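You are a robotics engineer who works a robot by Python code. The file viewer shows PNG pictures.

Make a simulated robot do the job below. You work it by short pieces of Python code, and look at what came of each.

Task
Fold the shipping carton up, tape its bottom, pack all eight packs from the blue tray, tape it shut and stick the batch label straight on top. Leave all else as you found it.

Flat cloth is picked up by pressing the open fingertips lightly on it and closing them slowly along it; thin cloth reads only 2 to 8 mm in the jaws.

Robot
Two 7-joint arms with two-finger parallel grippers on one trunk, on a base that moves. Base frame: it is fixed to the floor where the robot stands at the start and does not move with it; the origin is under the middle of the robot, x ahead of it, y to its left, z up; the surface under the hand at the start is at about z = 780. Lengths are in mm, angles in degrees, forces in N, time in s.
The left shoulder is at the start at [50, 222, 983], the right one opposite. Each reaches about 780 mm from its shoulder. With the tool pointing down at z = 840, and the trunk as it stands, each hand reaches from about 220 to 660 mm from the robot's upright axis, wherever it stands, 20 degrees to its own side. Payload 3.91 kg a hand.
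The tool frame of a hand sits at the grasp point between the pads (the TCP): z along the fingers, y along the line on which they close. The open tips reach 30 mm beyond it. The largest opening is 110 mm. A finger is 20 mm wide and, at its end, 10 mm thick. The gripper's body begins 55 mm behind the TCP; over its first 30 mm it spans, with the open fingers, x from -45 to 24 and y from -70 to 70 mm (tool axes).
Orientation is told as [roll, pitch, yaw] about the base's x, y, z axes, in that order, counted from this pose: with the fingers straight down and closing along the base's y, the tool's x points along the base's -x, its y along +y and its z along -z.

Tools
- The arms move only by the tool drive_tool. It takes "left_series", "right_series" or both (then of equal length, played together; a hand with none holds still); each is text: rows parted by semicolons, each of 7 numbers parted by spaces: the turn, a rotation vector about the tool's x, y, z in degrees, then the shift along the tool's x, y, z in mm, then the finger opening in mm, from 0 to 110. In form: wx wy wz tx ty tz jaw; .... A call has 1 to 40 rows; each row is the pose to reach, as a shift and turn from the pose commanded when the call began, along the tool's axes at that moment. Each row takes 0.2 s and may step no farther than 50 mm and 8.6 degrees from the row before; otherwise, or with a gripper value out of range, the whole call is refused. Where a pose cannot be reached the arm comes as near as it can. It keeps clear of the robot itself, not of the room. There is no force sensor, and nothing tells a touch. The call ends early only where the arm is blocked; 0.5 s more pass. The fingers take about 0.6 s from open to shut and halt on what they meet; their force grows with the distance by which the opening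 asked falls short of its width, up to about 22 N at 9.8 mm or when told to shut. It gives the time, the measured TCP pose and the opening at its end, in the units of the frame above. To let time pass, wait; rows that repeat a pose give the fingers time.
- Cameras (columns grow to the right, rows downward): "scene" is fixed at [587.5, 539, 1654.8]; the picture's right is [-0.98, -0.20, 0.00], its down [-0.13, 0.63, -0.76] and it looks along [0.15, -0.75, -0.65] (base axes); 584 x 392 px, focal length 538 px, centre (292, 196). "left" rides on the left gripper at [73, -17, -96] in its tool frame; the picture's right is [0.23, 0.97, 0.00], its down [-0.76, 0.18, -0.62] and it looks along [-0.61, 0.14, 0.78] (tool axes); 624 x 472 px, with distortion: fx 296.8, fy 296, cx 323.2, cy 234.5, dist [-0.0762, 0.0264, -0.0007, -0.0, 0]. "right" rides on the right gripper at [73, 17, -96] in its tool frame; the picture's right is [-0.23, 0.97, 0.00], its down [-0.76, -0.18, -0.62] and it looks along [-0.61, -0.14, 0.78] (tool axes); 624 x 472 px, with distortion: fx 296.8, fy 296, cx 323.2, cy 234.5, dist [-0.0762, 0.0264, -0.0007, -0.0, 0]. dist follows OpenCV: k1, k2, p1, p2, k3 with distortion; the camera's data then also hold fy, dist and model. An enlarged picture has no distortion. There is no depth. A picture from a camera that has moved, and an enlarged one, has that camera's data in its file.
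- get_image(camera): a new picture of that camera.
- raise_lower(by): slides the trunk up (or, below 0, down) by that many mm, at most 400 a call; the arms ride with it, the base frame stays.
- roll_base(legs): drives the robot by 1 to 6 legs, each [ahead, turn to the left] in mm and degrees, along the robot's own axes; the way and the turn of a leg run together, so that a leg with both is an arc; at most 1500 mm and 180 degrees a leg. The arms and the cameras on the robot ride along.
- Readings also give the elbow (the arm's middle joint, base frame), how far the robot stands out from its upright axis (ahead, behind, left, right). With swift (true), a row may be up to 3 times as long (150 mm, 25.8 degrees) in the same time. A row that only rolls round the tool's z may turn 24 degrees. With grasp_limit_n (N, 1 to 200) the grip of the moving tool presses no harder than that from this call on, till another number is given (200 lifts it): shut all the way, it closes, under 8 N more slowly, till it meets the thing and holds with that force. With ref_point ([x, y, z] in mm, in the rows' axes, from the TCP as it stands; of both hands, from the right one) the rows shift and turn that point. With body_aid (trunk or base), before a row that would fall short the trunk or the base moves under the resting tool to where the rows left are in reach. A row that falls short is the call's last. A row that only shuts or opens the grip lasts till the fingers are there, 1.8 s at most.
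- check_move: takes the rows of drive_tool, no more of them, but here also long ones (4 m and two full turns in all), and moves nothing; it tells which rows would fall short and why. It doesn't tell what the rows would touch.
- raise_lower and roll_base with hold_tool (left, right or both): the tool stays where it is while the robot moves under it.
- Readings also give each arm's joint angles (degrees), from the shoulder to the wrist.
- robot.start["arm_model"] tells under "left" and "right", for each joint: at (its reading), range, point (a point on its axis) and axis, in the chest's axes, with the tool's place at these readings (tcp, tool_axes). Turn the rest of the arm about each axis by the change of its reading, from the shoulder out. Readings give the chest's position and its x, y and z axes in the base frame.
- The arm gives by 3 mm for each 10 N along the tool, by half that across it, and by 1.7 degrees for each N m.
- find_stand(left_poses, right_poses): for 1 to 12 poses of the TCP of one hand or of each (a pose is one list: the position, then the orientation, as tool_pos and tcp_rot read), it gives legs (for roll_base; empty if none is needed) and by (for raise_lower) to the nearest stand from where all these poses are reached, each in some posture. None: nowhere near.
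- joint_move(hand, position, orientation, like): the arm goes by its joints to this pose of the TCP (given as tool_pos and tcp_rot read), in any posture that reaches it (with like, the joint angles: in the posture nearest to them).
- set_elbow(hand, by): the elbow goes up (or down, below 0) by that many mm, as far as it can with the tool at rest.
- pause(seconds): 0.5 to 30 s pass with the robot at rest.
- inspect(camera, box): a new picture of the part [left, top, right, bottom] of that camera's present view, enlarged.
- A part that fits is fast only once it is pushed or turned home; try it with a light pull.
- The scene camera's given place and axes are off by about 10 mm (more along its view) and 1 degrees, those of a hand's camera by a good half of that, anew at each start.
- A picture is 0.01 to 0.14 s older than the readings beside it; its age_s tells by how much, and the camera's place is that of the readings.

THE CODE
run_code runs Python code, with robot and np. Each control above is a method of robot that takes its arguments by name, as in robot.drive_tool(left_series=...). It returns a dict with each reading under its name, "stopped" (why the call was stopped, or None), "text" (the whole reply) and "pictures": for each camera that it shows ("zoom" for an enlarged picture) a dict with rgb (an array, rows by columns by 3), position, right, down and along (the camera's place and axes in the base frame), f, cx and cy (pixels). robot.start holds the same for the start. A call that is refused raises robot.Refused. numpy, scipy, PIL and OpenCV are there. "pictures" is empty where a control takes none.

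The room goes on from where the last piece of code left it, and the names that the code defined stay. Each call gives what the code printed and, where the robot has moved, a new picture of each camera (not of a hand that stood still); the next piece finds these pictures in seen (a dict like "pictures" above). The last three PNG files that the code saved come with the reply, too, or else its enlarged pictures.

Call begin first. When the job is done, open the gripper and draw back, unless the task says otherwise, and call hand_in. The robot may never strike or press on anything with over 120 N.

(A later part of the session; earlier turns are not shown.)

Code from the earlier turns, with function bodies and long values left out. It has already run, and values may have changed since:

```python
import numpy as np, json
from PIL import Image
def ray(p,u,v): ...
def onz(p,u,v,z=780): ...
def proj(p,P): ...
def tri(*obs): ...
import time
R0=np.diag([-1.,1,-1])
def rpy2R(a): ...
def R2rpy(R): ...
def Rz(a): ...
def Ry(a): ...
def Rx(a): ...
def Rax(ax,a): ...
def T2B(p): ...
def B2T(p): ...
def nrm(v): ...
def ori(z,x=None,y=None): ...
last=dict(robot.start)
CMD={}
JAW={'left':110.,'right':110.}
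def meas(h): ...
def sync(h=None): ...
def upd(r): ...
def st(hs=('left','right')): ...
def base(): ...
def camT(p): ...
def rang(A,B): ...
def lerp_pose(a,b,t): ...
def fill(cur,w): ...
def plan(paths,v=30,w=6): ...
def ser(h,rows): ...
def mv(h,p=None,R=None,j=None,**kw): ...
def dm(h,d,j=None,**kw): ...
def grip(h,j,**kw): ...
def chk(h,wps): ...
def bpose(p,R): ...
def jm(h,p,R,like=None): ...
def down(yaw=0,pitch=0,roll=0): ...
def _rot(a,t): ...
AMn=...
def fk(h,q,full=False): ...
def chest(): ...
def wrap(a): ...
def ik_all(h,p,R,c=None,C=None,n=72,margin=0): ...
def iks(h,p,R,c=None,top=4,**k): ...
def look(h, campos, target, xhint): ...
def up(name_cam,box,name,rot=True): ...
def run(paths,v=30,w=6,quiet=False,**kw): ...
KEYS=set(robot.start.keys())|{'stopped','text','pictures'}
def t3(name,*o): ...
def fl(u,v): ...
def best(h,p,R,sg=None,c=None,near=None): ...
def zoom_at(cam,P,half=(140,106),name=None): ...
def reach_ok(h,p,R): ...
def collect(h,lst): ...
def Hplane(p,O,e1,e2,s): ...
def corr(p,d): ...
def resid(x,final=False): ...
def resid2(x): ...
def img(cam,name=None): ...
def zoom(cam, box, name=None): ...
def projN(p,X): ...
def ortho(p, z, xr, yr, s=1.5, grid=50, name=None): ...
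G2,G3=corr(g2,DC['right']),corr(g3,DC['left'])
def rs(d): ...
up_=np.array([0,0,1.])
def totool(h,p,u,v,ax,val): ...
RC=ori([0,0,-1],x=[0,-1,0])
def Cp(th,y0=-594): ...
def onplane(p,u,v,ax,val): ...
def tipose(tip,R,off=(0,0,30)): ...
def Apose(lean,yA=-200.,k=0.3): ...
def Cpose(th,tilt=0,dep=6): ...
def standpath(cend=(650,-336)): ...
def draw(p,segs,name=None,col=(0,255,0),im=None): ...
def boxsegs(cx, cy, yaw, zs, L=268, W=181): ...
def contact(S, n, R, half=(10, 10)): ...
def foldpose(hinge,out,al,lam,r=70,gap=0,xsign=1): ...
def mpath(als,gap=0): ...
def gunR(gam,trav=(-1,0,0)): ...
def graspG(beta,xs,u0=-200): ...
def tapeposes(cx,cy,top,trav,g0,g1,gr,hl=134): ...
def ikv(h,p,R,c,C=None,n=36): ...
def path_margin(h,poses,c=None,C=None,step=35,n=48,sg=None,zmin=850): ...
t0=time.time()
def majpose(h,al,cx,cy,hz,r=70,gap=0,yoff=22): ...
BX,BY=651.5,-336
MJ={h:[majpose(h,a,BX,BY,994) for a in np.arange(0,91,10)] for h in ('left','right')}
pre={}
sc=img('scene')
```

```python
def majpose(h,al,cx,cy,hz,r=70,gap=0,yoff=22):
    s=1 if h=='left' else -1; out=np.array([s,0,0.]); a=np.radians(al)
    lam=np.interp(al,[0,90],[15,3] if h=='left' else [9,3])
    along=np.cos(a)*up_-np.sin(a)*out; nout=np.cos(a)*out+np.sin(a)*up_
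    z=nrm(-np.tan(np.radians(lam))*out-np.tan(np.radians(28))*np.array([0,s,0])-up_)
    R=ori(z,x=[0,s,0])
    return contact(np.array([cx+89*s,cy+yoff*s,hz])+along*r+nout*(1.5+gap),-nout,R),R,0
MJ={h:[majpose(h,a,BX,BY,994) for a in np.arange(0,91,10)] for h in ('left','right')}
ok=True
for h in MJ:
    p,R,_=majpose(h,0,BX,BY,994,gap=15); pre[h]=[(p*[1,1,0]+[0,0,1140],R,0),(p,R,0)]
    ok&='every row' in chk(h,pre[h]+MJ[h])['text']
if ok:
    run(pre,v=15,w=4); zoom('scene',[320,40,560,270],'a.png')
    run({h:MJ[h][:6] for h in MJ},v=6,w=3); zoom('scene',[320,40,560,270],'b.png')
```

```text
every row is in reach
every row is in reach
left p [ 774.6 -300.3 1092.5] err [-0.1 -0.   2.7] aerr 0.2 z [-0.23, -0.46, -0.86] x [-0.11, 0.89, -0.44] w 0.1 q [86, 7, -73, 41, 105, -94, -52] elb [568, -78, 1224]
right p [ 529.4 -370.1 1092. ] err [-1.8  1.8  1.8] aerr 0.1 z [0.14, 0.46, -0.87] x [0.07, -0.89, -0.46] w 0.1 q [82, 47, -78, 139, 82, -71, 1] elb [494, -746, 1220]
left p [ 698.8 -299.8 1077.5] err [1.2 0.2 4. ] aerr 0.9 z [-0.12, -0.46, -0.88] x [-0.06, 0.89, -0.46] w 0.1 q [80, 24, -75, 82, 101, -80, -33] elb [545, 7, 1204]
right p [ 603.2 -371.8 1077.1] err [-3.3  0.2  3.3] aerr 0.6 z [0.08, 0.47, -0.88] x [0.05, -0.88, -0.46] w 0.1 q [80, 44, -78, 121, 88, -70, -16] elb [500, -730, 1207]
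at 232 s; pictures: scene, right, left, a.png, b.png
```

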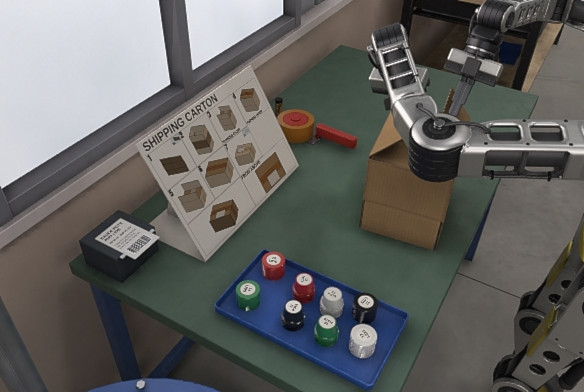

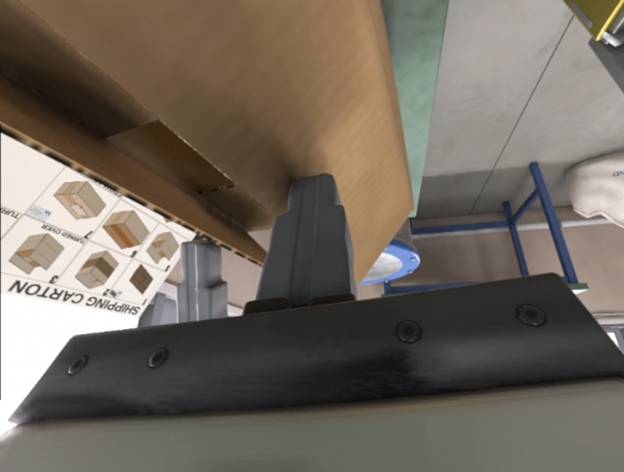

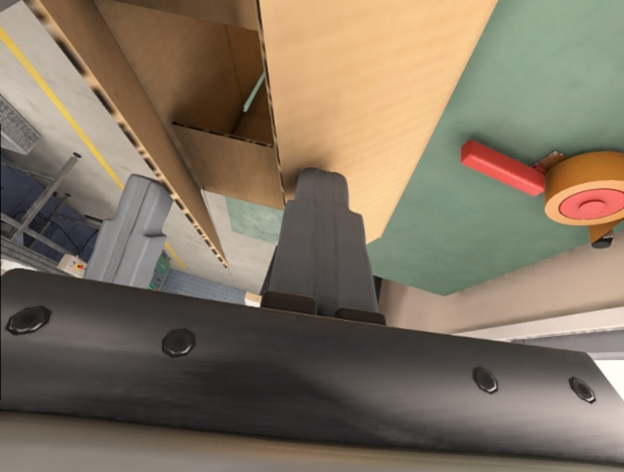

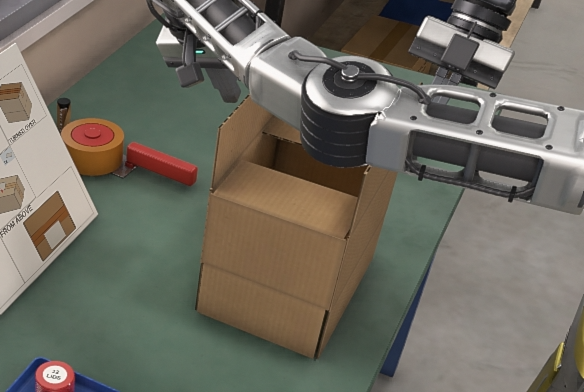

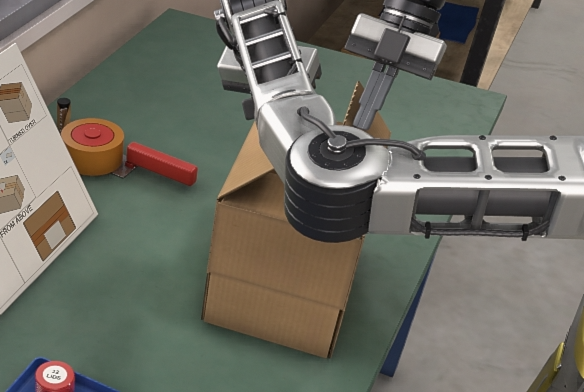

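```python
s3=zoom('scene',[340,90,480,260],'a.png'); ir=img('right'); il=img('left')
sb=zoom('scene',[320,40,560,270])
print(onz(sb,217,200,991),onz(sb,208,272,873),onz(sb,341,310,873),onz(sb,204,320,783),onz(sb,326,358,783))
t3('near flap hinge, left end',(ir,414,215),(sb,364,238))
print('right cam near hinge',onz(ir,414,215,994),onz(ir,378,0,994))
print('left cam far hinge',onz(il,381,237,994),onz(il,497,0,994))
print('left cam Rminor',onz(il,173,123,988),onz(il,274,146,988),'hinge',onz(il,204,189,992),onz(il,283,209,992))
```

```text
[ 724.2 -187.8  991. ] [ 723.1 -185.9  873. ] [ 544.1 -207.6  873. ] [ 721.  -188.7  783. ] [ 547.5 -207.8  783. ]
near flap hinge, left end [ 539.8 -206.9  993.6] [0.8, 0.8]
right cam near hinge [ 540.7 -207.6  994. ] [ 569.5 -410.   994. ]
left cam far hinge [ 770.1 -443.   994. ] [ 735.1 -245.   994. ]
left cam Rminor [ 579.3 -384.2  988. ] [ 657.8 -372.9  988. ] hinge [ 592.6 -464.9  992. ] [ 673. -454.  992.]
at 232 s; pictures: a.png
```

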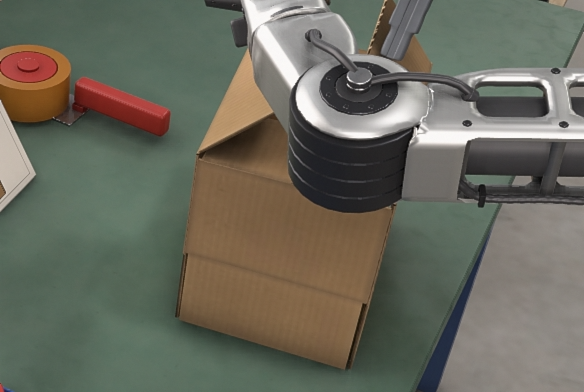

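```python
def majpose2(h,al,c,yaw,hz,r=68,gap=0,yoff=16):
    p,R,j=majpose(h,al,0,0,hz,r,gap,yoff); Q=Rz(yaw); return Q@p+[c[0],c[1],0],Q@R,j
for a in (58,66,74,82,88):
    run({h:[majpose2(h,a,(652,-331),8,994)] for h in MJ},v=5,w=3,quiet=True); print(a,[meas(h)[0]-CMD[h][0] for h in MJ])
zoom('scene',[320,40,560,270],'a.png');
```

```text
58 [array([3.8, 0.1, 3.2]), array([-1.6, -2.1,  4.2])]
66 [array([2.7, 1.1, 3.4]), array([-1. ,  0.2,  1.8])]
74 [array([1.6, 0.4, 2.5]), array([-2.3, -1.4,  2.1])]
82 [array([ 2.6, -0.8,  2.7]), array([-1.7,  1.4,  2.3])]
88 [array([ 1.5, -0.8,  3.9]), array([-1.9,  0.5,  4. ])]
at 237 s; pictures: scene, right, left, a.png
```

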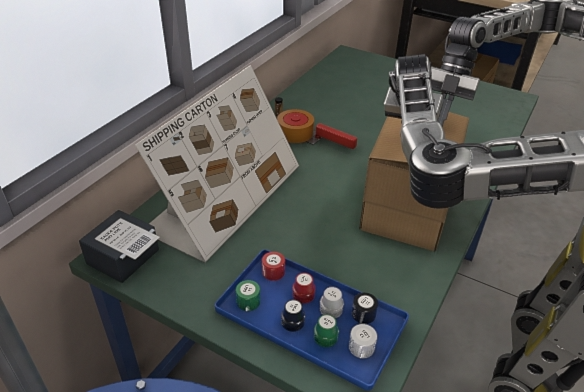

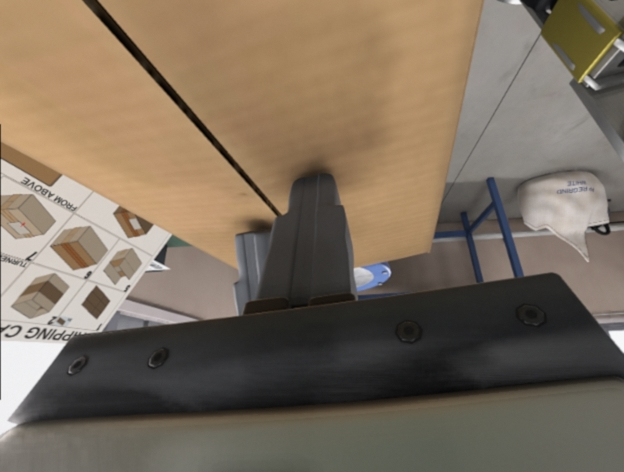

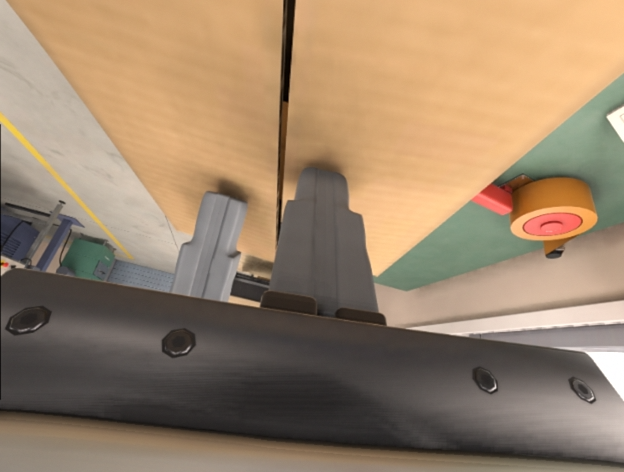

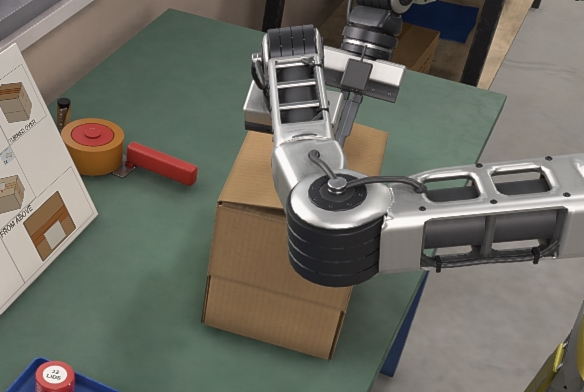

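```python
run({h:[majpose2(h,92,(652,-331),8,994)] for h in MJ},v=3,w=3)
upd(robot.pause(seconds=25)); st()
run({h:[majpose2(h,a,(652,-331),8,994) for a in (84,76,68,60,52)] for h in MJ},v=6,w=3,quiet=True)
run({h:[(CMD[h][0]+[0,60*s,50],)] for h,s in (('left',1),('right',-1))},v=15)
ir=img('right'); il=img('left'); sb=zoom('scene',[320,40,560,270],'a.png');
```

```text
left p [ 671.2 -297.8 1028.8] err [1.5 0.3 3.7] aerr 0.4 z [0.02, -0.48, -0.88] x [-0.15, 0.87, -0.47] w 0.1 q [76, 31, -80, 98, 90, -68, -18] elb [528, 41, 1175]
right p [ 633.2 -364.  1028.7] err [-1.  -0.1  3.6] aerr 0.4 z [-0.01, 0.47, -0.88] x [0.15, -0.87, -0.47] w 0.1 q [76, 39, -81, 108, 92, -67, -32] elb [512, -711, 1186]
left p [ 671.1 -299.5 1027.2] err [ 1.3 -1.4  2.1] aerr 0.3 z [0.02, -0.47, -0.88] x [-0.15, 0.87, -0.47] w 0.1 q [76, 31, -80, 98, 90, -68, -18] elb [528, 41, 1175]
right p [ 633.7 -364.1 1026.8] err [-0.5 -0.3  1.7] aerr 0.3 z [-0.02, 0.47, -0.88] x [0.15, -0.87, -0.47] w 0.1 q [76, 39, -82, 108, 91, -67, -32] elb [514, -715, 1183]
left p [ 692.5 -236.  1125. ] err [-0.5 -1.1  4.6] aerr 0.3 z [-0.06, -0.48, -0.88] x [-0.19, 0.87, -0.46] w 0.1 q [85, 36, -73, 91, 106, -84, -26] elb [518, 67, 1221]
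right p [ 612.1 -425.7 1122.5] err [0.2 1.3 1.7] aerr 0.3 z [0.02, 0.48, -0.88] x [0.17, -0.87, -0.47] w 0.1 q [85, 52, -74, 117, 104, -76, -34] elb [476, -765, 1226]
at 268 s; pictures: scene, right, left, a.png
```

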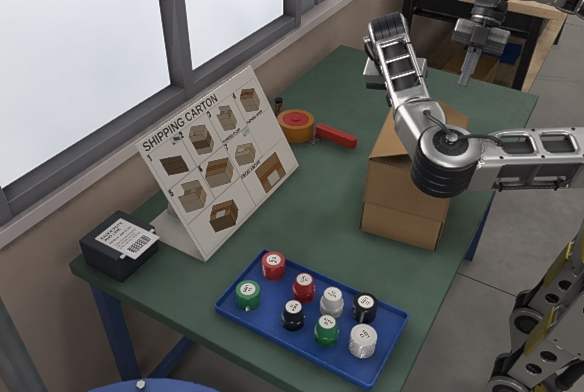

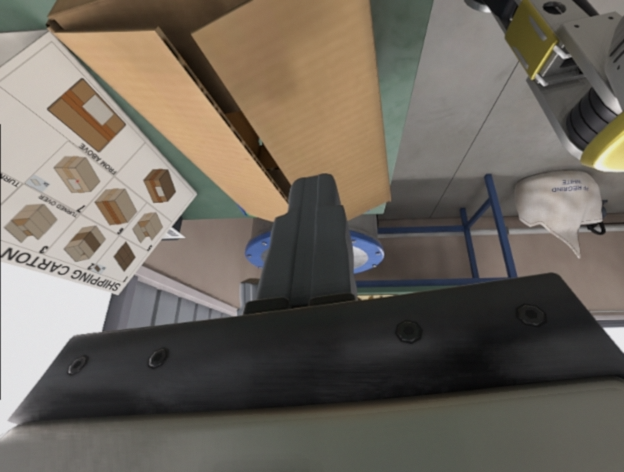

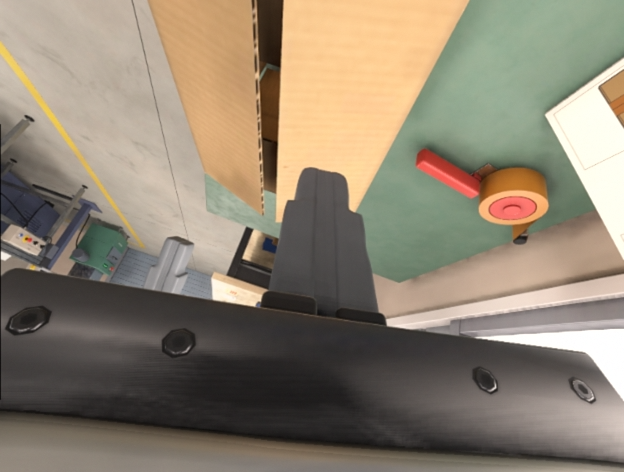

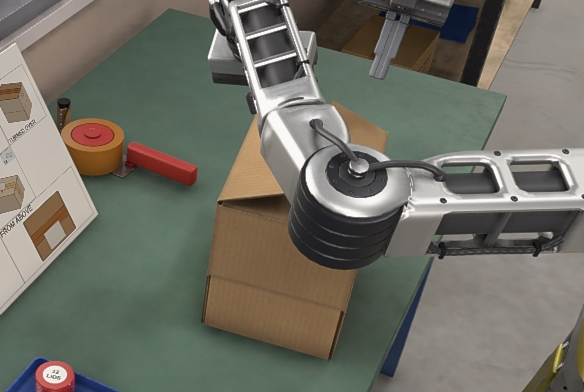

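```python
a=t3('far flap R corner',(ir,157,30),(il,277,222)); b=t3('near flap R corner',(ir,191,34),(il,262,215))
t3('far hinge R',(ir,50,32),(il,358,232)); t3('near hinge R',(il,205,174),(sb,387,131)); t3('near hinge L',(ir,391,200),(sb,360,240))
print(onz(sb,217,202,993),onz(sb,203,322,783),onz(sb,327,359,783)); base()
gL=zoom('left',[400,135,570,260],'a.png')
```

```text
far flap R corner [ 688.9 -455.  1025. ] [1.0, 1.0]
near flap R corner [ 671.2 -452.2 1025.7] [0.5, 0.5]
far hinge R [ 779.6 -441.3  998.2] [8.9, 8.9]
near hinge R [ 589.3 -467.8  993.6] [1.2, 1.2]
near hinge L [ 540.7 -208.9  987.8] [2.5, 2.5]
[ 721.3 -181.1  993. ] [ 720.4 -184.2  783. ] [ 545.7 -206.7  783. ]
base T [ 219.8 -321.1] hd 0.9 chest [ 222.2 -320.9 1236.5] trunk [-480.0, 2.0] out [538.0, 293.0, 452.0, 512.0] t 267.8
at 268 s; pictures: a.png
```

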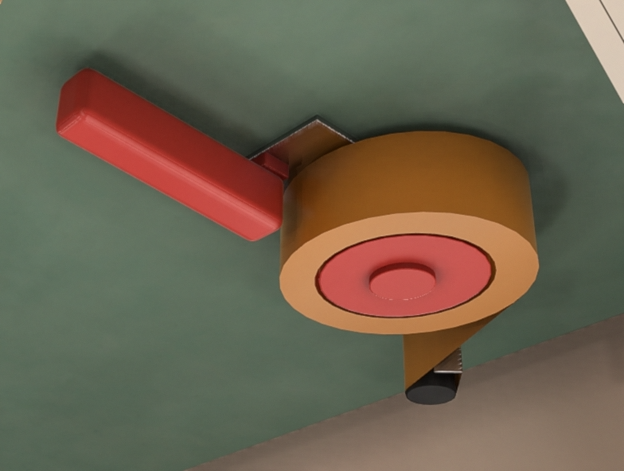

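```python
for uv in [(216,68),(232,61),(241,80),(226,89)]:
    P_=onplane(sb,*uv,1,-186.6); print('cam housing x,z',P_[0]-649.5,1057-P_[2])
Rp=Rx(40)@RC; print(Rp[:,2])
tipz=895
wp=[([665,-560,1120],Rp,100),(tipose([668,-495,tipz],Rp,(-10,0,30)),Rp,100),(tipose([660,-400,tipz],Rp,(-10,0,30)),Rp,100)]
chk('right',wp)
run({'left':[([600,-120,1150],)],'right':[wp[0]]},v=20)
run({'right':[wp[1]]},v=20); run({'right':[wp[2]]},v=7)
dm('right',[0,-60,30],v=15)
sb=zoom('scene',[320,40,560,290],'a.png');
```

```text
cam housing x,z 95.93703470368473 -113.74831698111984
cam housing x,z 77.55813628587646 -127.682020278246
cam housing x,z 63.82190429116258 -107.58280696170505
cam housing x,z 80.59172819611331 -91.07871387730665
[ 0.   0.6 -0.8]
every row is in reach
left p [ 600.1 -121.  1154.2] err [ 0.1 -1.   4.2] aerr 0.3 z [-0.06, -0.48, -0.88] x [-0.19, 0.87, -0.46] w 0.1 q [83, 64, -65, 113, 115, -88, -28] elb [415, 163, 1232]
right p [ 661.3 -558.8 1123.9] err [-3.7  1.2  3.9] aerr 0.3 z [0.0, 0.64, -0.77] x [0.01, -0.77, -0.64] w 99.6 q [78, 67, -69, 98, 121, -80, -60] elb [409, -810, 1221]
right p [ 667.4 -520.9  913.8] err [-0.6  1.   2.2] aerr 0.3 z [0.0, 0.64, -0.77] x [0.01, -0.77, -0.64] w 99.6 q [56, 57, -77, 90, 111, -57, -74] elb [428, -782, 1144]
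right p [ 659.7 -425.3  916.1] err [-0.3  1.6  4.5] aerr 0.4 z [-0.0, 0.64, -0.77] x [0.01, -0.77, -0.64] w 99.6 q [59, 48, -82, 95, 101, -50, -56] elb [460, -747, 1131]
right p [ 661.1 -486.6  943.8] err [1.1 0.3 2.2] aerr 0.4 z [-0.0, 0.64, -0.77] x [0.01, -0.77, -0.64] w 99.6 q [60, 57, -79, 97, 108, -55, -64] elb [437, -779, 1153]
at 277 s; pictures: scene, right, left, a.png
```

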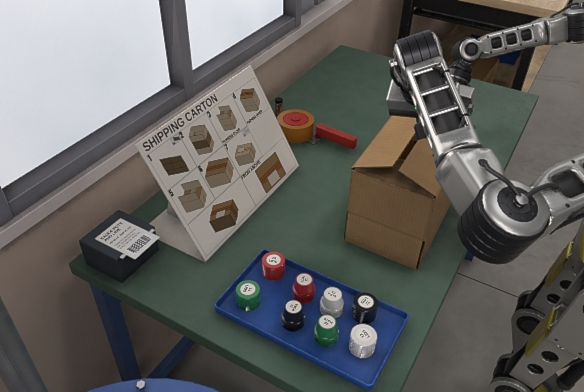

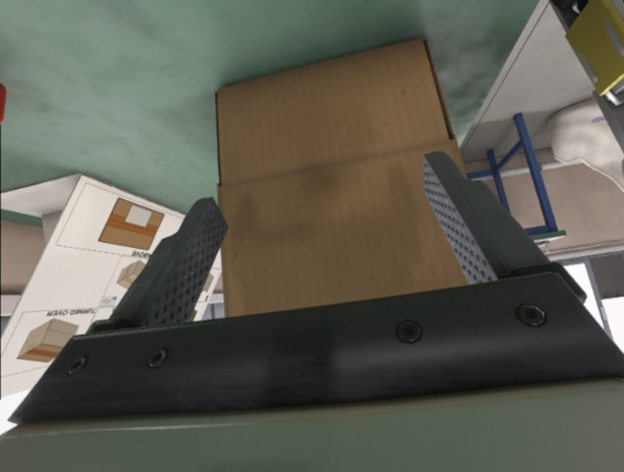

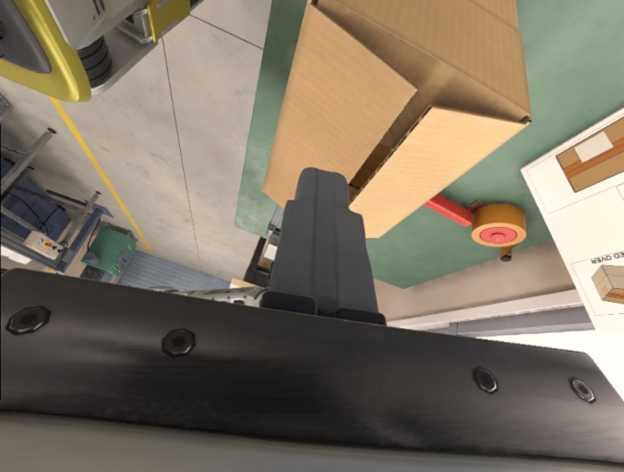

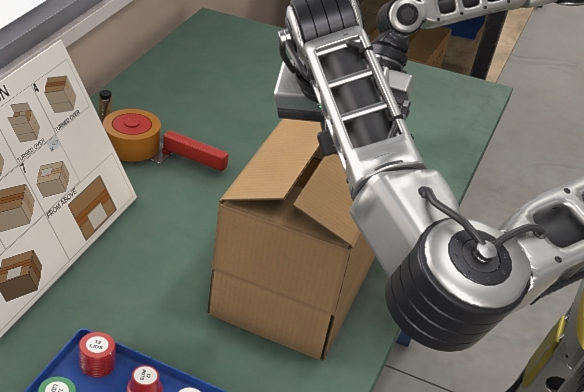

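```python
G0R=np.eye(3); G0p=np.array([1167,-530,808.])
gr=graspG(40,-1,-208)
pg,Rg=G0p+gr[0]+[0,0,4],gr[1]; print(pg,Rg)
for bx in (260,290,320):
    for cz in (1000,1080,1160):
        m,q=path_margin('right',[(pg+[-60,0,160],Rg),(pg+[0,0,80],Rg),(pg,Rg)],np.array([bx,-321,cz]),sg=-1); print(bx,cz,round(m),None if q is None else np.round(q[-1]).astype(int))
run({'right':[([640,-560,1000],None,100),([660,-600,1100],down(0,-25))],'left':[([560,-40,1200],),([540,30,1230],down(0,-20))]},v=25)
```

```text
[ 959. -484.  812.] [[-0.8  0.   0.6]
 [ 0.   1.   0. ]
 [-0.6  0.  -0.8]]
260 1000 45 [ 84  22 -86  58  58 -57  44]
260 1080 42 [ 76  19 -87  52  52 -49  46]
260 1160 35 [ 68  12 -87  38  51 -38  43]
290 1000 44 [ 88  28 -95  70  59 -57  54]
290 1080 47 [ 70  25 -79  65  43 -56  50]
290 1160 43 [ 67  20 -87  54  42 -43  54]
320 1000 44 [ 88  32 -95  81  55 -59  60]
320 1080 45 [ 74  30 -87  76  44 -56  59]
320 1160 46 [ 70  26 -96  66  40 -45  66]
right p [ 660.1 -599.1 1103.3] err [0.1 0.9 3.3] aerr 0.3 z [0.42, 0.0, -0.91] x [-0.91, 0.0, -0.42] w 99.6 q [82, 71, -73, 123, 73, -84, 53] elb [395, -816, 1226]
left p [ 540.2   28.  1233.4] err [ 0.2 -2.   3.4] aerr 0.3 z [0.34, 0.01, -0.94] x [-0.94, -0.0, -0.34] w 0.1 q [93, 86, -51, 127, 102, -108, 42] elb [304, 197, 1250]
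at 282 s; pictures: scene, right, left
```

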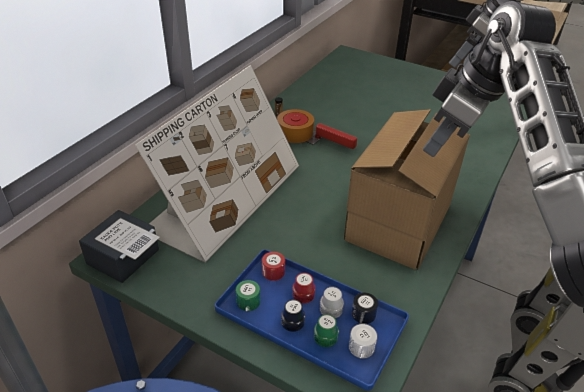

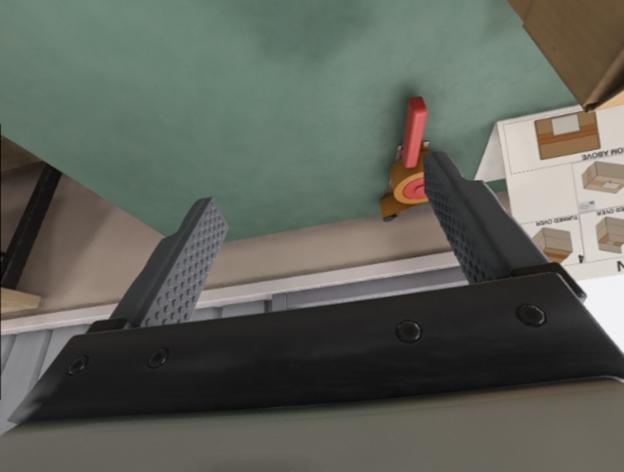

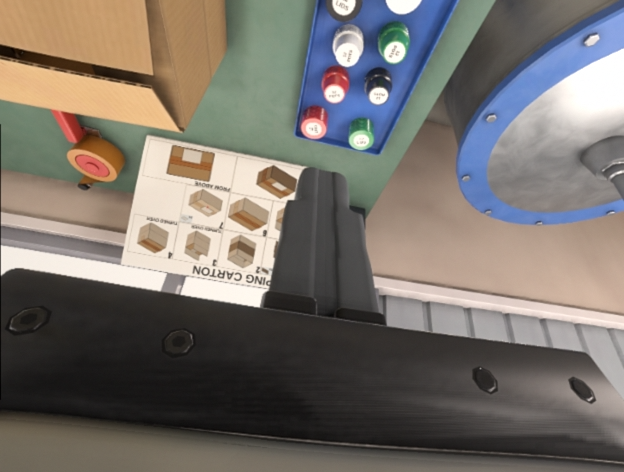

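```python
upd(robot.roll_base(legs=[[75,0]])); upd(robot.raise_lower(by=-130)); sync(); base()
wp=[([800,-560,1000],down(0,-15),110),([915,-500,980],down(0,-12),110)]
if 'every' in chk('right',wp)['text']: run({'right':wp},v=20)
gA=zoom_at('right',[1030,-490,820],(130,98),'a.png')
```

```text
base T [ 295.9 -318.8] hd 0.6 chest [ 296.5 -320.2 1108.9] trunk [-350.0, 133.0] out [456.0, 293.0, 582.0, 562.0] t 285.0
every row is in reach
right p [ 918.2 -500.3  980.7] err [ 3.2 -0.3  0.7] aerr 0.2 z [0.21, -0.0, -0.98] x [-0.98, -0.0, -0.21] w 109.4 q [89, 23, -75, 57, 74, -92, 32] elb [633, -639, 1110]
at 288 s; pictures: scene, right, left, a.png
```

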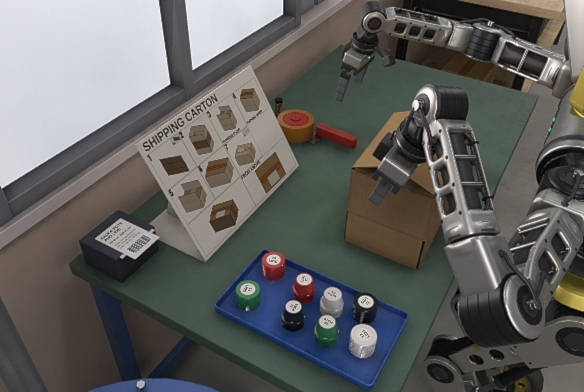

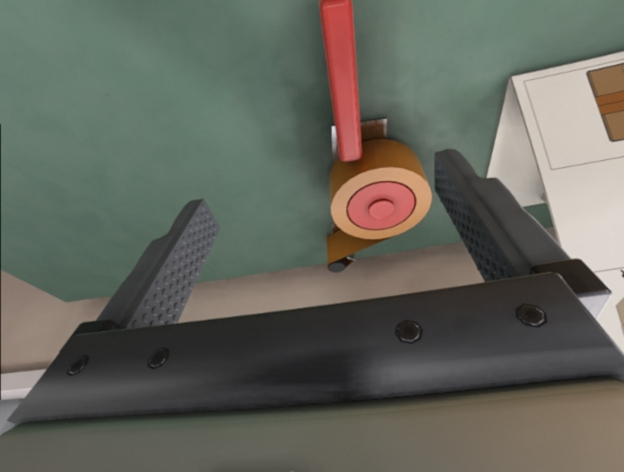

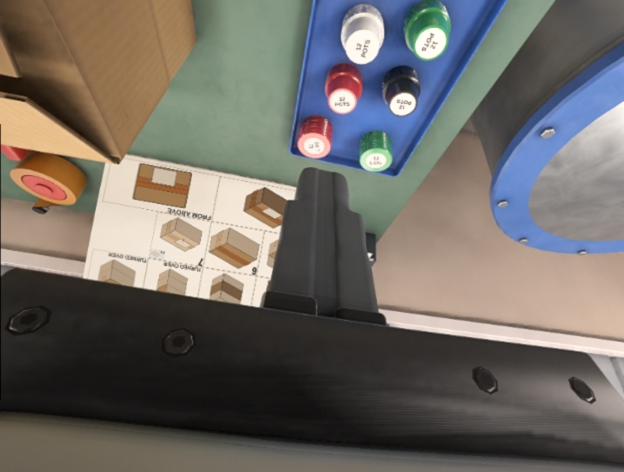

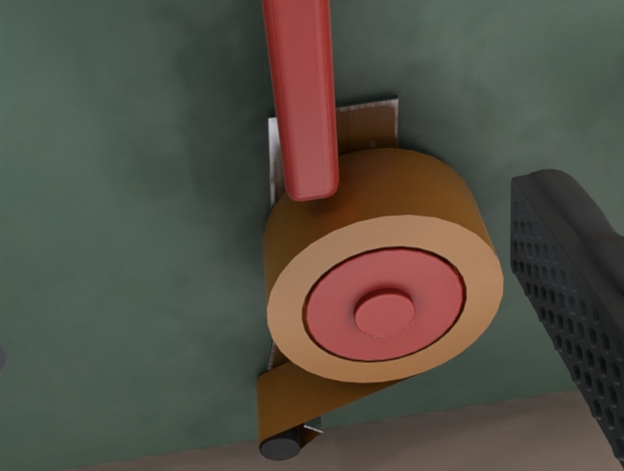

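```python
ir=img('right'); 
t3('hub',(gA,385,315),(gL,402,284),(G2,474,106),(G3,283,308))
t3('roller',(gA,280,446),(gL,430,394),(G2,217,394),(G3,248,414))
t3('bladetip',(gA,322,433),(gL,461,372),(G2,308,343),(G3,295,417))
t3('bladeroot',(gA,305,426),(gL,436,371),(G2,277,336),(G3,268,401))
t3('plate L',(gA,398,99),(gL,318,120),(G3,306,72))
t3('handle front top R',(gA,290,197),(gL,254,240)); t3('handle front top L',(gA,335,193),(gL,277,227))
t3('handle end top R',(ir,322,8),(gL,59,131)); t3('handle end top L',(ir,350,4),(gL,83,110))
a=ortho(ir,824,(850,1200),(-570,-390),s=2,grid=20); b=ortho(gL,824,(850,1200),(-570,-390),s=2,grid=20); c=ortho(gA,834,(850,1200),(-570,-390),s=2,grid=20)
Image.fromarray(np.hstack([a,b,c])).save('a.png')
```

```text
hub [1068.2 -461.2  835.4] [0.6, 0.7, 0.4, 0.5]
roller [1168.8 -529.5  833.5] [0.8, 1.0, 1.2, 0.6]
bladetip [1160.6 -502.8  832.6] [1.2, 0.9, 0.7, 0.3]
bladeroot [1152.1 -511.6  832.3] [0.9, 1.2, 0.5, 0.5]
plate L [ 994.6 -442.6  780. ] [0.1, 0.8, 0.7]
handle front top R [1007.2 -494.5  817.3] [1.0, 1.0]
handle front top L [1005.1 -476.   821.4] [0.2, 0.2]
handle end top R [ 879.5 -485.2  817.6] [0.3, 0.3]
handle end top L [ 880.6 -466.7  817.5] [0.6, 0.6]
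at 288 s; pictures: a.png
```

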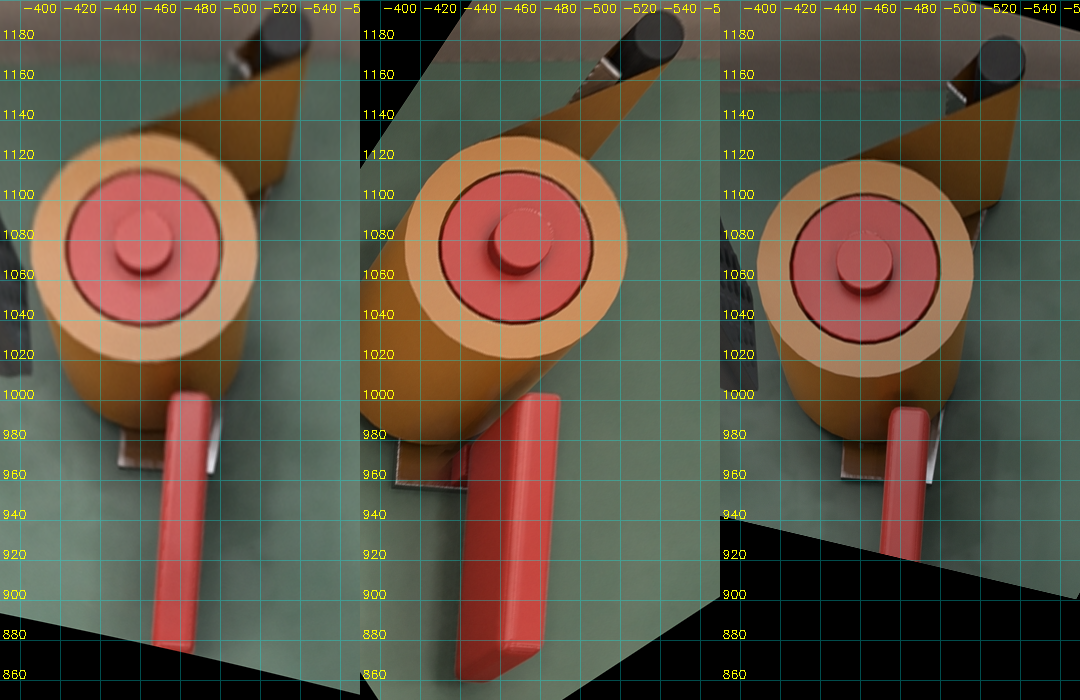

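```python
G0R=Rz(-4.2); G0p=np.array([1168.8,-529.5,806.])
def graspG(beta,xs,u0=-208,w0=7.5):
    b=np.radians(beta); z=np.array([np.sin(b),0,-np.cos(b)]); x=xs*np.array([np.cos(b),0,np.sin(b)])
    return np.array([u0,32.2,w0]),ori(z,x=x)
gr=graspG(40,-1); pg=G0p+G0R@gr[0]; Rg=G0R@gr[1]; print(pg)
def servo(h,p,R=None,j=None,tol=1.2,n=2,v=10,**kw):
    p=np.array(p,float)
    for i in range(n):
        e=meas(h)[0]-p
        if np.abs(e).max()<tol: break
        mv(h,CMD[h][0]-np.clip(e,-6,6),R,j,v=v,quiet=True,**kw)
    print(h,'at',meas(h)[0],'want',p)
wp=[(pg+[-10,-10,110],Rg,55),(pg+[0,0,45],Rg,55)]
if 'every' in chk('right',wp+[(pg,Rg)])['text']: run({'right':wp},v=15)
```

```text
[ 963.7 -482.2  813.5]
every row is in reach
right p [ 965.5 -480.4  860.1] err [1.8 1.7 1.6] aerr 0.4 z [0.64, -0.04, -0.76] x [-0.76, 0.05, -0.64] w 54.4 q [75, 26, -84, 67, 45, -58, 57] elb [617, -652, 1039]
at 290 s; pictures: scene, right
```

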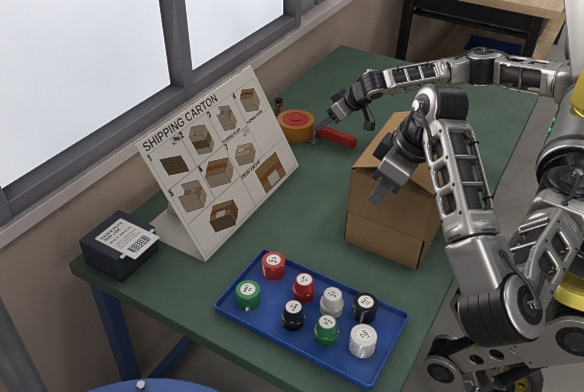

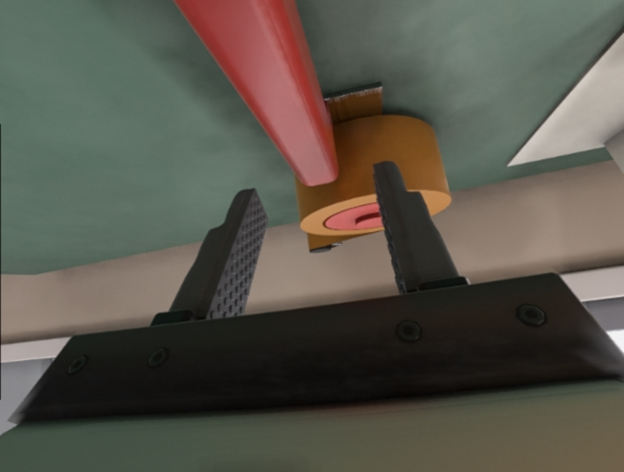

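```python
mv('right',pg+[-1.5,-1,3],v=10); servo('right',pg)
run({'right':[(None,None,j) for j in (45,36,28,22,0,0)]})
GP,GR=meas('right'); GUNrel=(GR.T@(G0p-GP),GR.T@G0R); print(GUNrel)
PICK=(CMD['right'][0].copy(),CMD['right'][1].copy(),GP.copy())
zoom('scene',[265,70,385,160],'a.png');
```

```text
right p [ 963.7 -481.5  816.4] err [ 1.5  1.6 -0.1] aerr 0.4 z [0.64, -0.04, -0.76] x [-0.76, 0.05, -0.64] w 54.4 q [71, 24, -85, 64, 42, -54, 58] elb [616, -643, 1021]
right at [ 963.1 -481.8  814. ] want [ 963.7 -482.2  813.5]
right p [ 963.5 -481.9  814.1] err [1.3 1.9 0.5] aerr 0.1 z [0.64, -0.05, -0.76] x [-0.76, 0.05, -0.64] w 21.6 q [70, 24, -85, 64, 41, -54, 59] elb [615, -644, 1018]
(array([-154. ,  -32.8,  140.3]), array([[-0.8, -0. , -0.6],
       [-0. ,  1. ,  0. ],
       [ 0.6,  0. , -0.8]]))
at 294 s; pictures: scene, right, a.png
```

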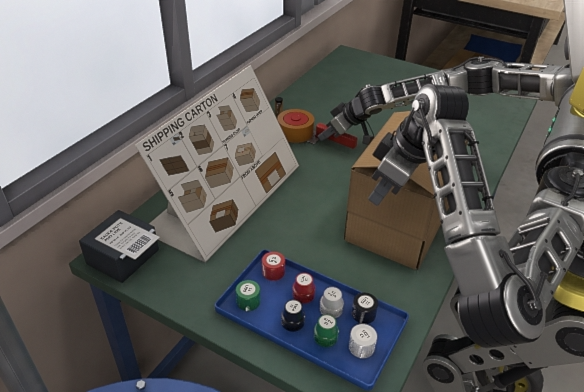

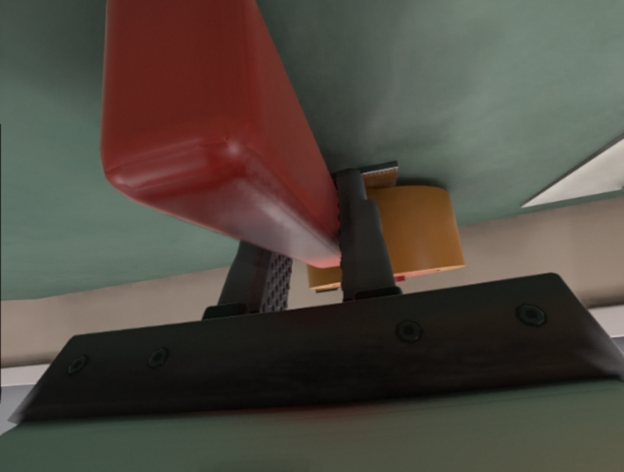

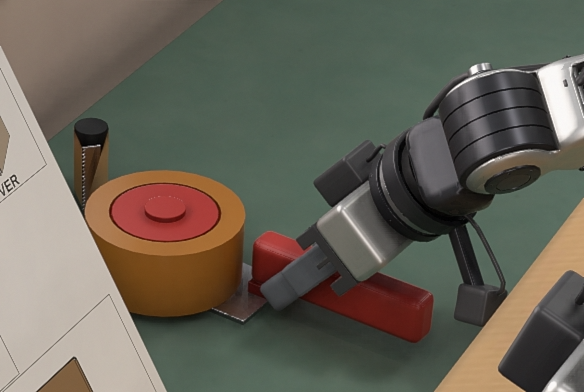

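```python
ref=img('right')
dm('right',[0,0,20],v=4)
a=img('right'); zoom('scene',[265,70,385,160],'a.png');
def gunpose(h='right'):
    p,R=meas(h); return p+R@GUNrel[0],R@GUNrel[1]
def gunsegs(o,G):
    s=[]
    def circ(cu,cv,r,w):
        a=np.linspace(0,2*np.pi,17); P_=[o+G@np.array([cu+r*np.cos(t),cv+r*np.sin(t),w]) for t in a]; s.extend(zip(P_[:-1],P_[1:]))
    circ(0,0,11.5,27.5); circ(0,0,11.5,-24); circ(-105.3,60.8,55,24); circ(-105.3,60.8,55,-24)
    for A,B in [((-10.1,26,26),(-10.1,26,-24)),((-10.1,26,26),(-18,16.6,26)),((-165,21,14.5),(-292,21,14.5)),((-165,43,14.5),(-292,43,14.5)),((-292,21,14.5),(-292,43,14.5)),((-292,43,14.5),(-292,43,-14.5)),((-180,74,-25),(-180,20,-25))]: s.append((o+G@np.array(A),o+G@np.array(B)))
    return s
sz=zoom('scene',[265,70,385,160]); draw(sz,gunsegs(*gunpose()),'b.png');
```

```text
right p [ 963.6 -484.5  832.9] err [ 1.4 -0.7 -0.7] aerr 0.2 z [0.64, -0.05, -0.76] x [-0.76, 0.05, -0.64] w 21.6 q [72, 25, -84, 66, 42, -56, 58] elb [615, -650, 1024]
at 295 s; pictures: scene, right, a.png, b.png
```

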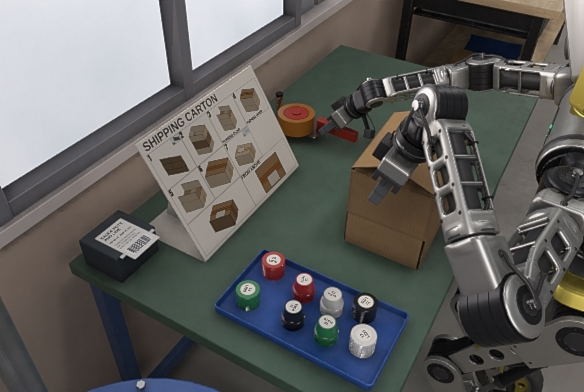

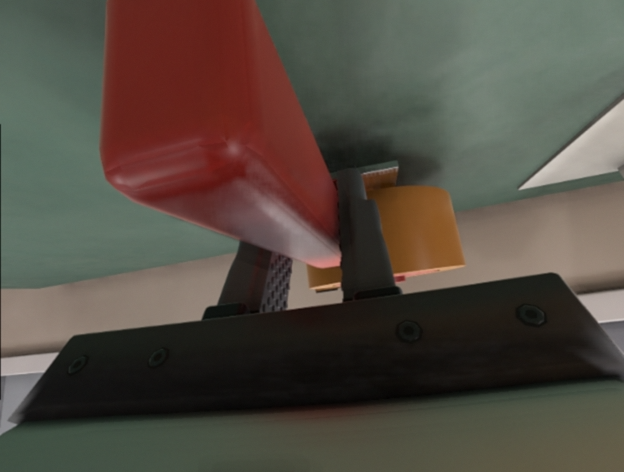

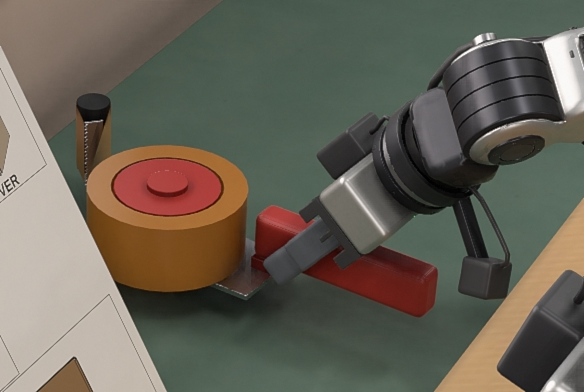

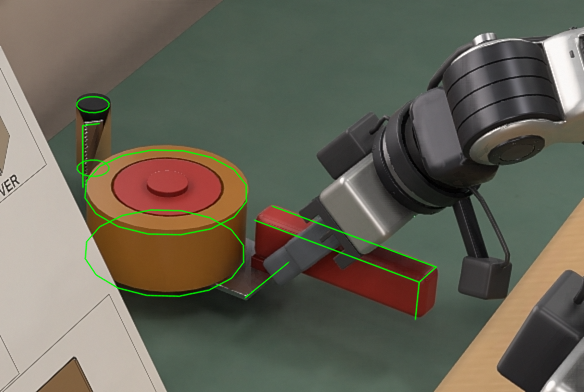

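```python
def toolfor(o,G): 
    R=G@GUNrel[1].T; return np.array(o,float)-R@GUNrel[0],R
TY=np.array([0,1.,0])
Rw=toolfor([0,0,0],gunR(0,TY))[1]; print(Rw)
Rc=CMD['right'][1]
wp=[(CMD['right'][0]+[-10,-20,110],Rc),(np.array([850,-620,1050.]),Rc),(np.array([760,-660,1170.]),Rc)]
for sgn in (1,-1):
    roll=[(np.array([760,-660,1170.]),Rc@Rz(sgn*a)) for a in (30,60,90,120,150)]+[(np.array([760,-660,1170.]),Rw)]
    m,q=path_margin('right',wp+roll,sg=-1,step=50); print(sgn,m,np.round(roll[2][1][:,0],2), None if q is None else np.round(q[-1]))
    if m>5: ROLL=roll
if 'every' in chk('right',wp+ROLL)['text']:
    run({'right':wp},v=20); run({'right':ROLL},w=6)
```

```text
[[ 0.6  0.   0.8]
 [ 0.  -1.  -0. ]
 [ 0.8  0.  -0.6]]
1 -1.0 [ 0.1  1.  -0. ] [ 167.   72. -138.  116.   87.  -67. -138.]
-1 27.65133043217861 [-0.1 -1.  -0. ] [ 121.   77.  -86.  116.   79.  -79. -140.]
right hand would fall short: row 9 (row 9: joint 6, 7 at its end (1 is at the shoulder); short by 1.0 mm and 30.0 degrees; another posture of the arm reaches the last pose; with body_aid the robot looks for a place from which the rows are in reach)
at 295 s; pictures: scene
```

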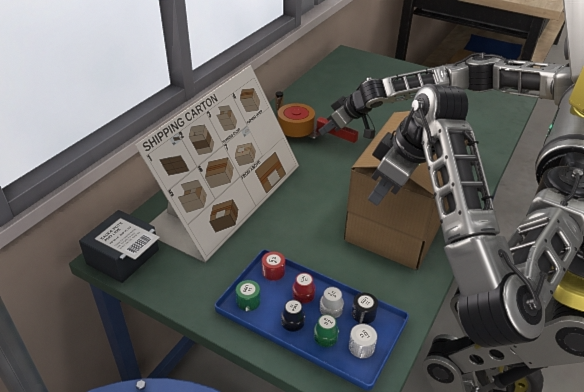

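```python
def run(paths,v=30,w=6,quiet=False,**kw):
    rows=plan(paths,v,w); hs=list(rows); n=len(rows[hs[0]]); s=0
    while s<n:
        e=s+1
        while e<n and e-s<40 and all(rang(CMD[h][1],rows[h][e][1])<125 for h in hs): e+=1
        a={h+'_series':ser(h,rows[h][s:e]) for h in hs}
        r=upd(robot.drive_tool(**a,**kw)); last['r']=r
        for h in hs:
            x=rows[h][e-1]; CMD[h]=(x[0],x[1]); JAW[h]=x[2]
        odd=[k for k in r if k not in KEYS and 'joints allow' not in k]
        for k in odd: print('!!',k,':',r[k])
        if r.get('stopped') or any('reach' in k for k in odd):
            for h in hs: sync(h)
            st(hs)
            raise RuntimeError('move ended early')
        s=e
    if not quiet: st(hs)
    return True
run({'right':wp},v=20); run({'right':ROLL[:3]},w=6)
if 'every' in chk('right',ROLL[3:])['text']: run({'right':ROLL[3:]},w=6)
```

```text
right p [ 759.7 -658.7 1170. ] err [-0.3  1.3  0. ] aerr 0.2 z [0.64, -0.04, -0.77] x [-0.77, 0.05, -0.64] w 21.6 q [102, 69, -62, 110, 79, -97, 41] elb [468, -808, 1144]
right p [ 760.9 -660.3 1170.2] err [ 0.9 -0.3  0.2] aerr 0.4 z [0.65, -0.04, -0.76] x [-0.07, -1.0, -0.01] w 21.6 q [104, 70, -65, 109, 80, -95, -49] elb [467, -812, 1149]
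every row is in reach
right p [ 760.9 -660.4 1170.7] err [ 0.9 -0.4  0.7] aerr 0.4 z [0.76, 0.0, -0.65] x [0.65, -0.0, 0.76] w 21.6 q [104, 76, -66, 116, 77, -84, -141] elb [433, -822, 1140]
at 308 s; pictures: scene, right
```

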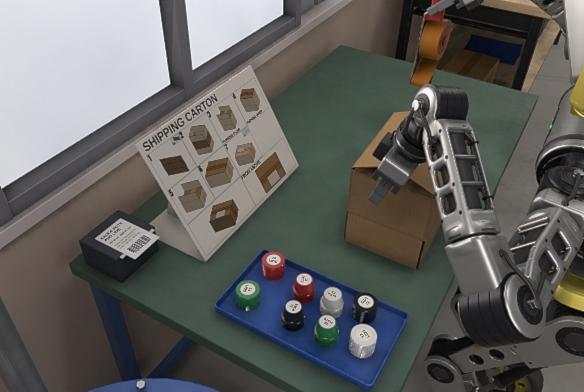

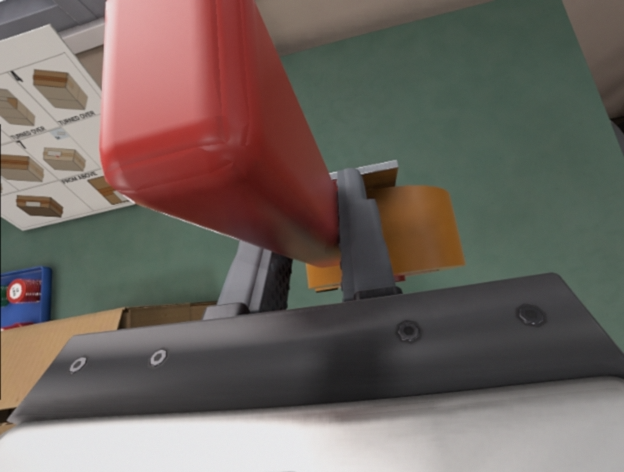

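```python
print(onz(sb,220,203,993),onz(sb,350,246,993),onz(sb,214,270,873),onz(sb,333,316,873))
def tapepath(c,top,e,gs=(-10,0,15,45),hl=134,rr=12):
    c=np.array([c[0],c[1],top]); out=[]
    for s,z,g in [(-hl-rr-25,-55,gs[0]),(-hl-rr,-55,gs[0]),(-hl-rr,0,gs[0]),(-hl,rr,gs[1]),(-hl/2,rr,gs[1]),(0,rr,gs[1]),(hl/2,rr,(gs[1]+gs[2])/2),(hl,rr,gs[2]),(hl+40,-10,(gs[2]+gs[3])/2),(hl+rr+10,-70,gs[3])]:
        out.append(toolfor(c+e*s+up_*z,gunR(g,e)))
    return out
def hold1(c,top,e,s=95,lean=45):
    l=np.radians(lean); R=ori(-e*np.sin(l)-up_*np.cos(l),x=e*np.cos(l)-up_*np.sin(l))
    return contact(np.array([c[0],c[1],top])+e*s,-up_,R,(10,0)),R
def hold2(c,top,e,s=30,off=60,yaw=40,pitch=38):
    n=np.cross(e,up_); hz=Rz(-yaw)@n; p=np.radians(pitch); R=ori(hz*np.cos(p)-up_*np.sin(p),x=-hz*np.sin(p)-up_*np.cos(p))
    return contact(np.array([c[0],c[1],top])+e*s-n*off,-up_,R),R
res=[]; cB=(655,-268); TP=tapepath(cB,997,TY); H1=hold1(cB,997,TY); H2=hold2(cB,997,TY)
for bx in (130,170,210,250):
    for by in (-260,-200,-140,-80,-20):
        for cz in (1080,1160,1230):
            c=np.array([bx,by,cz]); m,q=path_margin('right',TP,c,n=36,step=45,sg=-1); m2,q2=path_margin('left',[H1,lerp_pose(H1+(0,),H2+(0,),0.5),H2],c,n=36,step=50,sg=-1)
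            res.append((round(min(m,m2)),round(m),round(m2),bx,by,cz))
for r_ in sorted(res)[::-1][:12]: print(r_)
```

```text
[ 734.7 -126.4  993. ] [ 555.6 -132.1  993. ] [ 733.6 -127.7  873. ] [ 555.3 -128.3  873. ]
(5, 5, 17, 210, -20, 1080)
(5, 5, 14, 250, -20, 1080)
(4, 4, 29, 170, -80, 1080)
(4, 4, 29, 130, -80, 1230)
(4, 4, 28, 130, -80, 1160)
(4, 4, 18, 170, -20, 1080)
(3, 3, 30, 130, -80, 1080)
(3, 3, 29, 170, -80, 1230)
(3, 3, 29, 170, -80, 1160)
(3, 3, 27, 210, -80, 1080)
(3, 3, 22, 250, -80, 1080)
(3, 3, 18, 170, -20, 1160)
at 308 s; pictures: none, as the robot has not moved
```

```python
m,q=path_margin('right',TP,np.array([170,-80,1160]),n=36,step=45,sg=-1); print(np.round(q).astype(int))
for yaw in (-15,0,15,30):
  e=Rz(yaw)@TY
  for gs in ((-10,0,15,45),(-5,0,15,25)):
    TP=tapepath(cB,997,e,gs); H1=hold1(cB,997,e); H2=hold2(cB,997,e)
    for sg in (-1,1):
        res=[]
        for bx in (90,150,210):
            for by in (-260,-180,-100,-20):
                for cz in (1000,1110,1230):
                    c=np.array([bx,by,cz]); m,q=path_margin('right',TP,c,n=30,step=50,sg=sg)
                    m2=path_margin('left',[H1,lerp_pose(H1+(0,),H2+(0,),0.5),H2],c,n=30,step=50)[0] if m>0 else -1
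                    res.append((round(min(m,m2)),round(m),round(m2),bx,by,cz))
        print(yaw,gs,sg,sorted(res)[::-1][:3])
```

```text
[[  17   98   -3  108   92  -50 -155]
 [  32   80   -5  112   78  -70 -151]
 [  55   74  -15  107   77  -83 -152]
 [  81   71  -41  112   72  -89 -146]
 [  96   65  -59  117   71  -89 -133]
 [ 107   56  -71  119   70  -90 -121]
 [ 120   37  -87  114   71  -93 -109]
 [ 134   15 -103  102   80  -87 -103]
 [ 123   -8  -99   83   71 -101 -110]
 [ 106  -19 -101   74   54 -112 -117]]
-15 (-10, 0, 15, 45) -1 [(5, 5, 24, 210, -20, 1230), (5, 5, 15, 150, -20, 1230), (5, 5, 15, 150, -20, 1110)]
-15 (-10, 0, 15, 45) 1 [(5, 5, 24, 210, -20, 1230), (5, 5, 15, 150, -20, 1230), (5, 5, 15, 150, -20, 1110)]
-15 (-5, 0, 15, 25) -1 [(15, 23, 15, 150, -20, 1110), (15, 20, 15, 150, -20, 1230), (12, 12, 24, 210, -20, 1110)]
-15 (-5, 0, 15, 25) 1 [(15, 23, 15, 150, -20, 1110), (15, 20, 15, 150, -20, 1230), (12, 12, 24, 210, -20, 1110)]
0 (-10, 0, 15, 45) -1 [(4, 4, 18, 210, -20, 1000), (4, 4, 16, 210, -20, 1110), (3, 3, 19, 150, -20, 1110)]
0 (-10, 0, 15, 45) 1 [(13, 13, 19, 150, -20, 1000), (13, 13, 14, 90, -20, 1230), (12, 12, 19, 150, -20, 1110)]
0 (-5, 0, 15, 25) -1 [(19, 19, 30, 90, -100, 1230), (18, 18, 34, 150, -100, 1230), (18, 18, 32, 150, -100, 1110)]
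0 (-5, 0, 15, 25) 1 [(19, 27, 19, 150, -20, 1110), (19, 22, 19, 150, -20, 1000), (19, 19, 30, 90, -100, 1230)]
15 (-10, 0, 15, 45) -1 [(0, 0, 8, 90, -20, 1230), (-1, -1, -1, 210, -20, 1230), (-1, -1, -1, 210, -20, 1110)]
15 (-10, 0, 15, 45) 1 [(11, 11, 24, 150, -100, 1000), (11, 11, 24, 90, -100, 1110), (10, 10, 24, 90, -100, 1230)]
15 (-5, 0, 15, 25) -1 [(14, 14, 23, 150, -180, 1110), (14, 14, 21, 210, -180, 1000), (13, 13, 26, 150, -180, 1230)]
15 (-5, 0, 15, 25) 1 [(24, 29, 24, 90, -100, 1110), (24, 27, 24, 90, -100, 1230), (24, 26, 24, 90, -100, 1000)]
30 (-10, 0, 15, 45) -1 [(-1, -1, -1, 210, -20, 1230), (-1, -1, -1, 210, -20, 1110), (-1, -1, -1, 210, -20, 1000)]
30 (-10, 0, 15, 45) 1 [(12, 16, 12, 90, -100, 1230), (11, 18, 11, 150, -100, 1110), (11, 11, 11, 150, -100, 1230)]
30 (-5, 0, 15, 25) -1 [(6, 6, 11, 210, -260, 1000), (3, 3, 16, 150, -260, 1230), (3, 3, 4, 210, -260, 1230)]
30 (-5, 0, 15, 25) 1 [(27, 27, 27, 150, -180, 1000), (27, 27, 27, 90, -180, 1110), (26, 26, 27, 90, -180, 1230)]
at 308 s; pictures: none, as the robot has not moved
```

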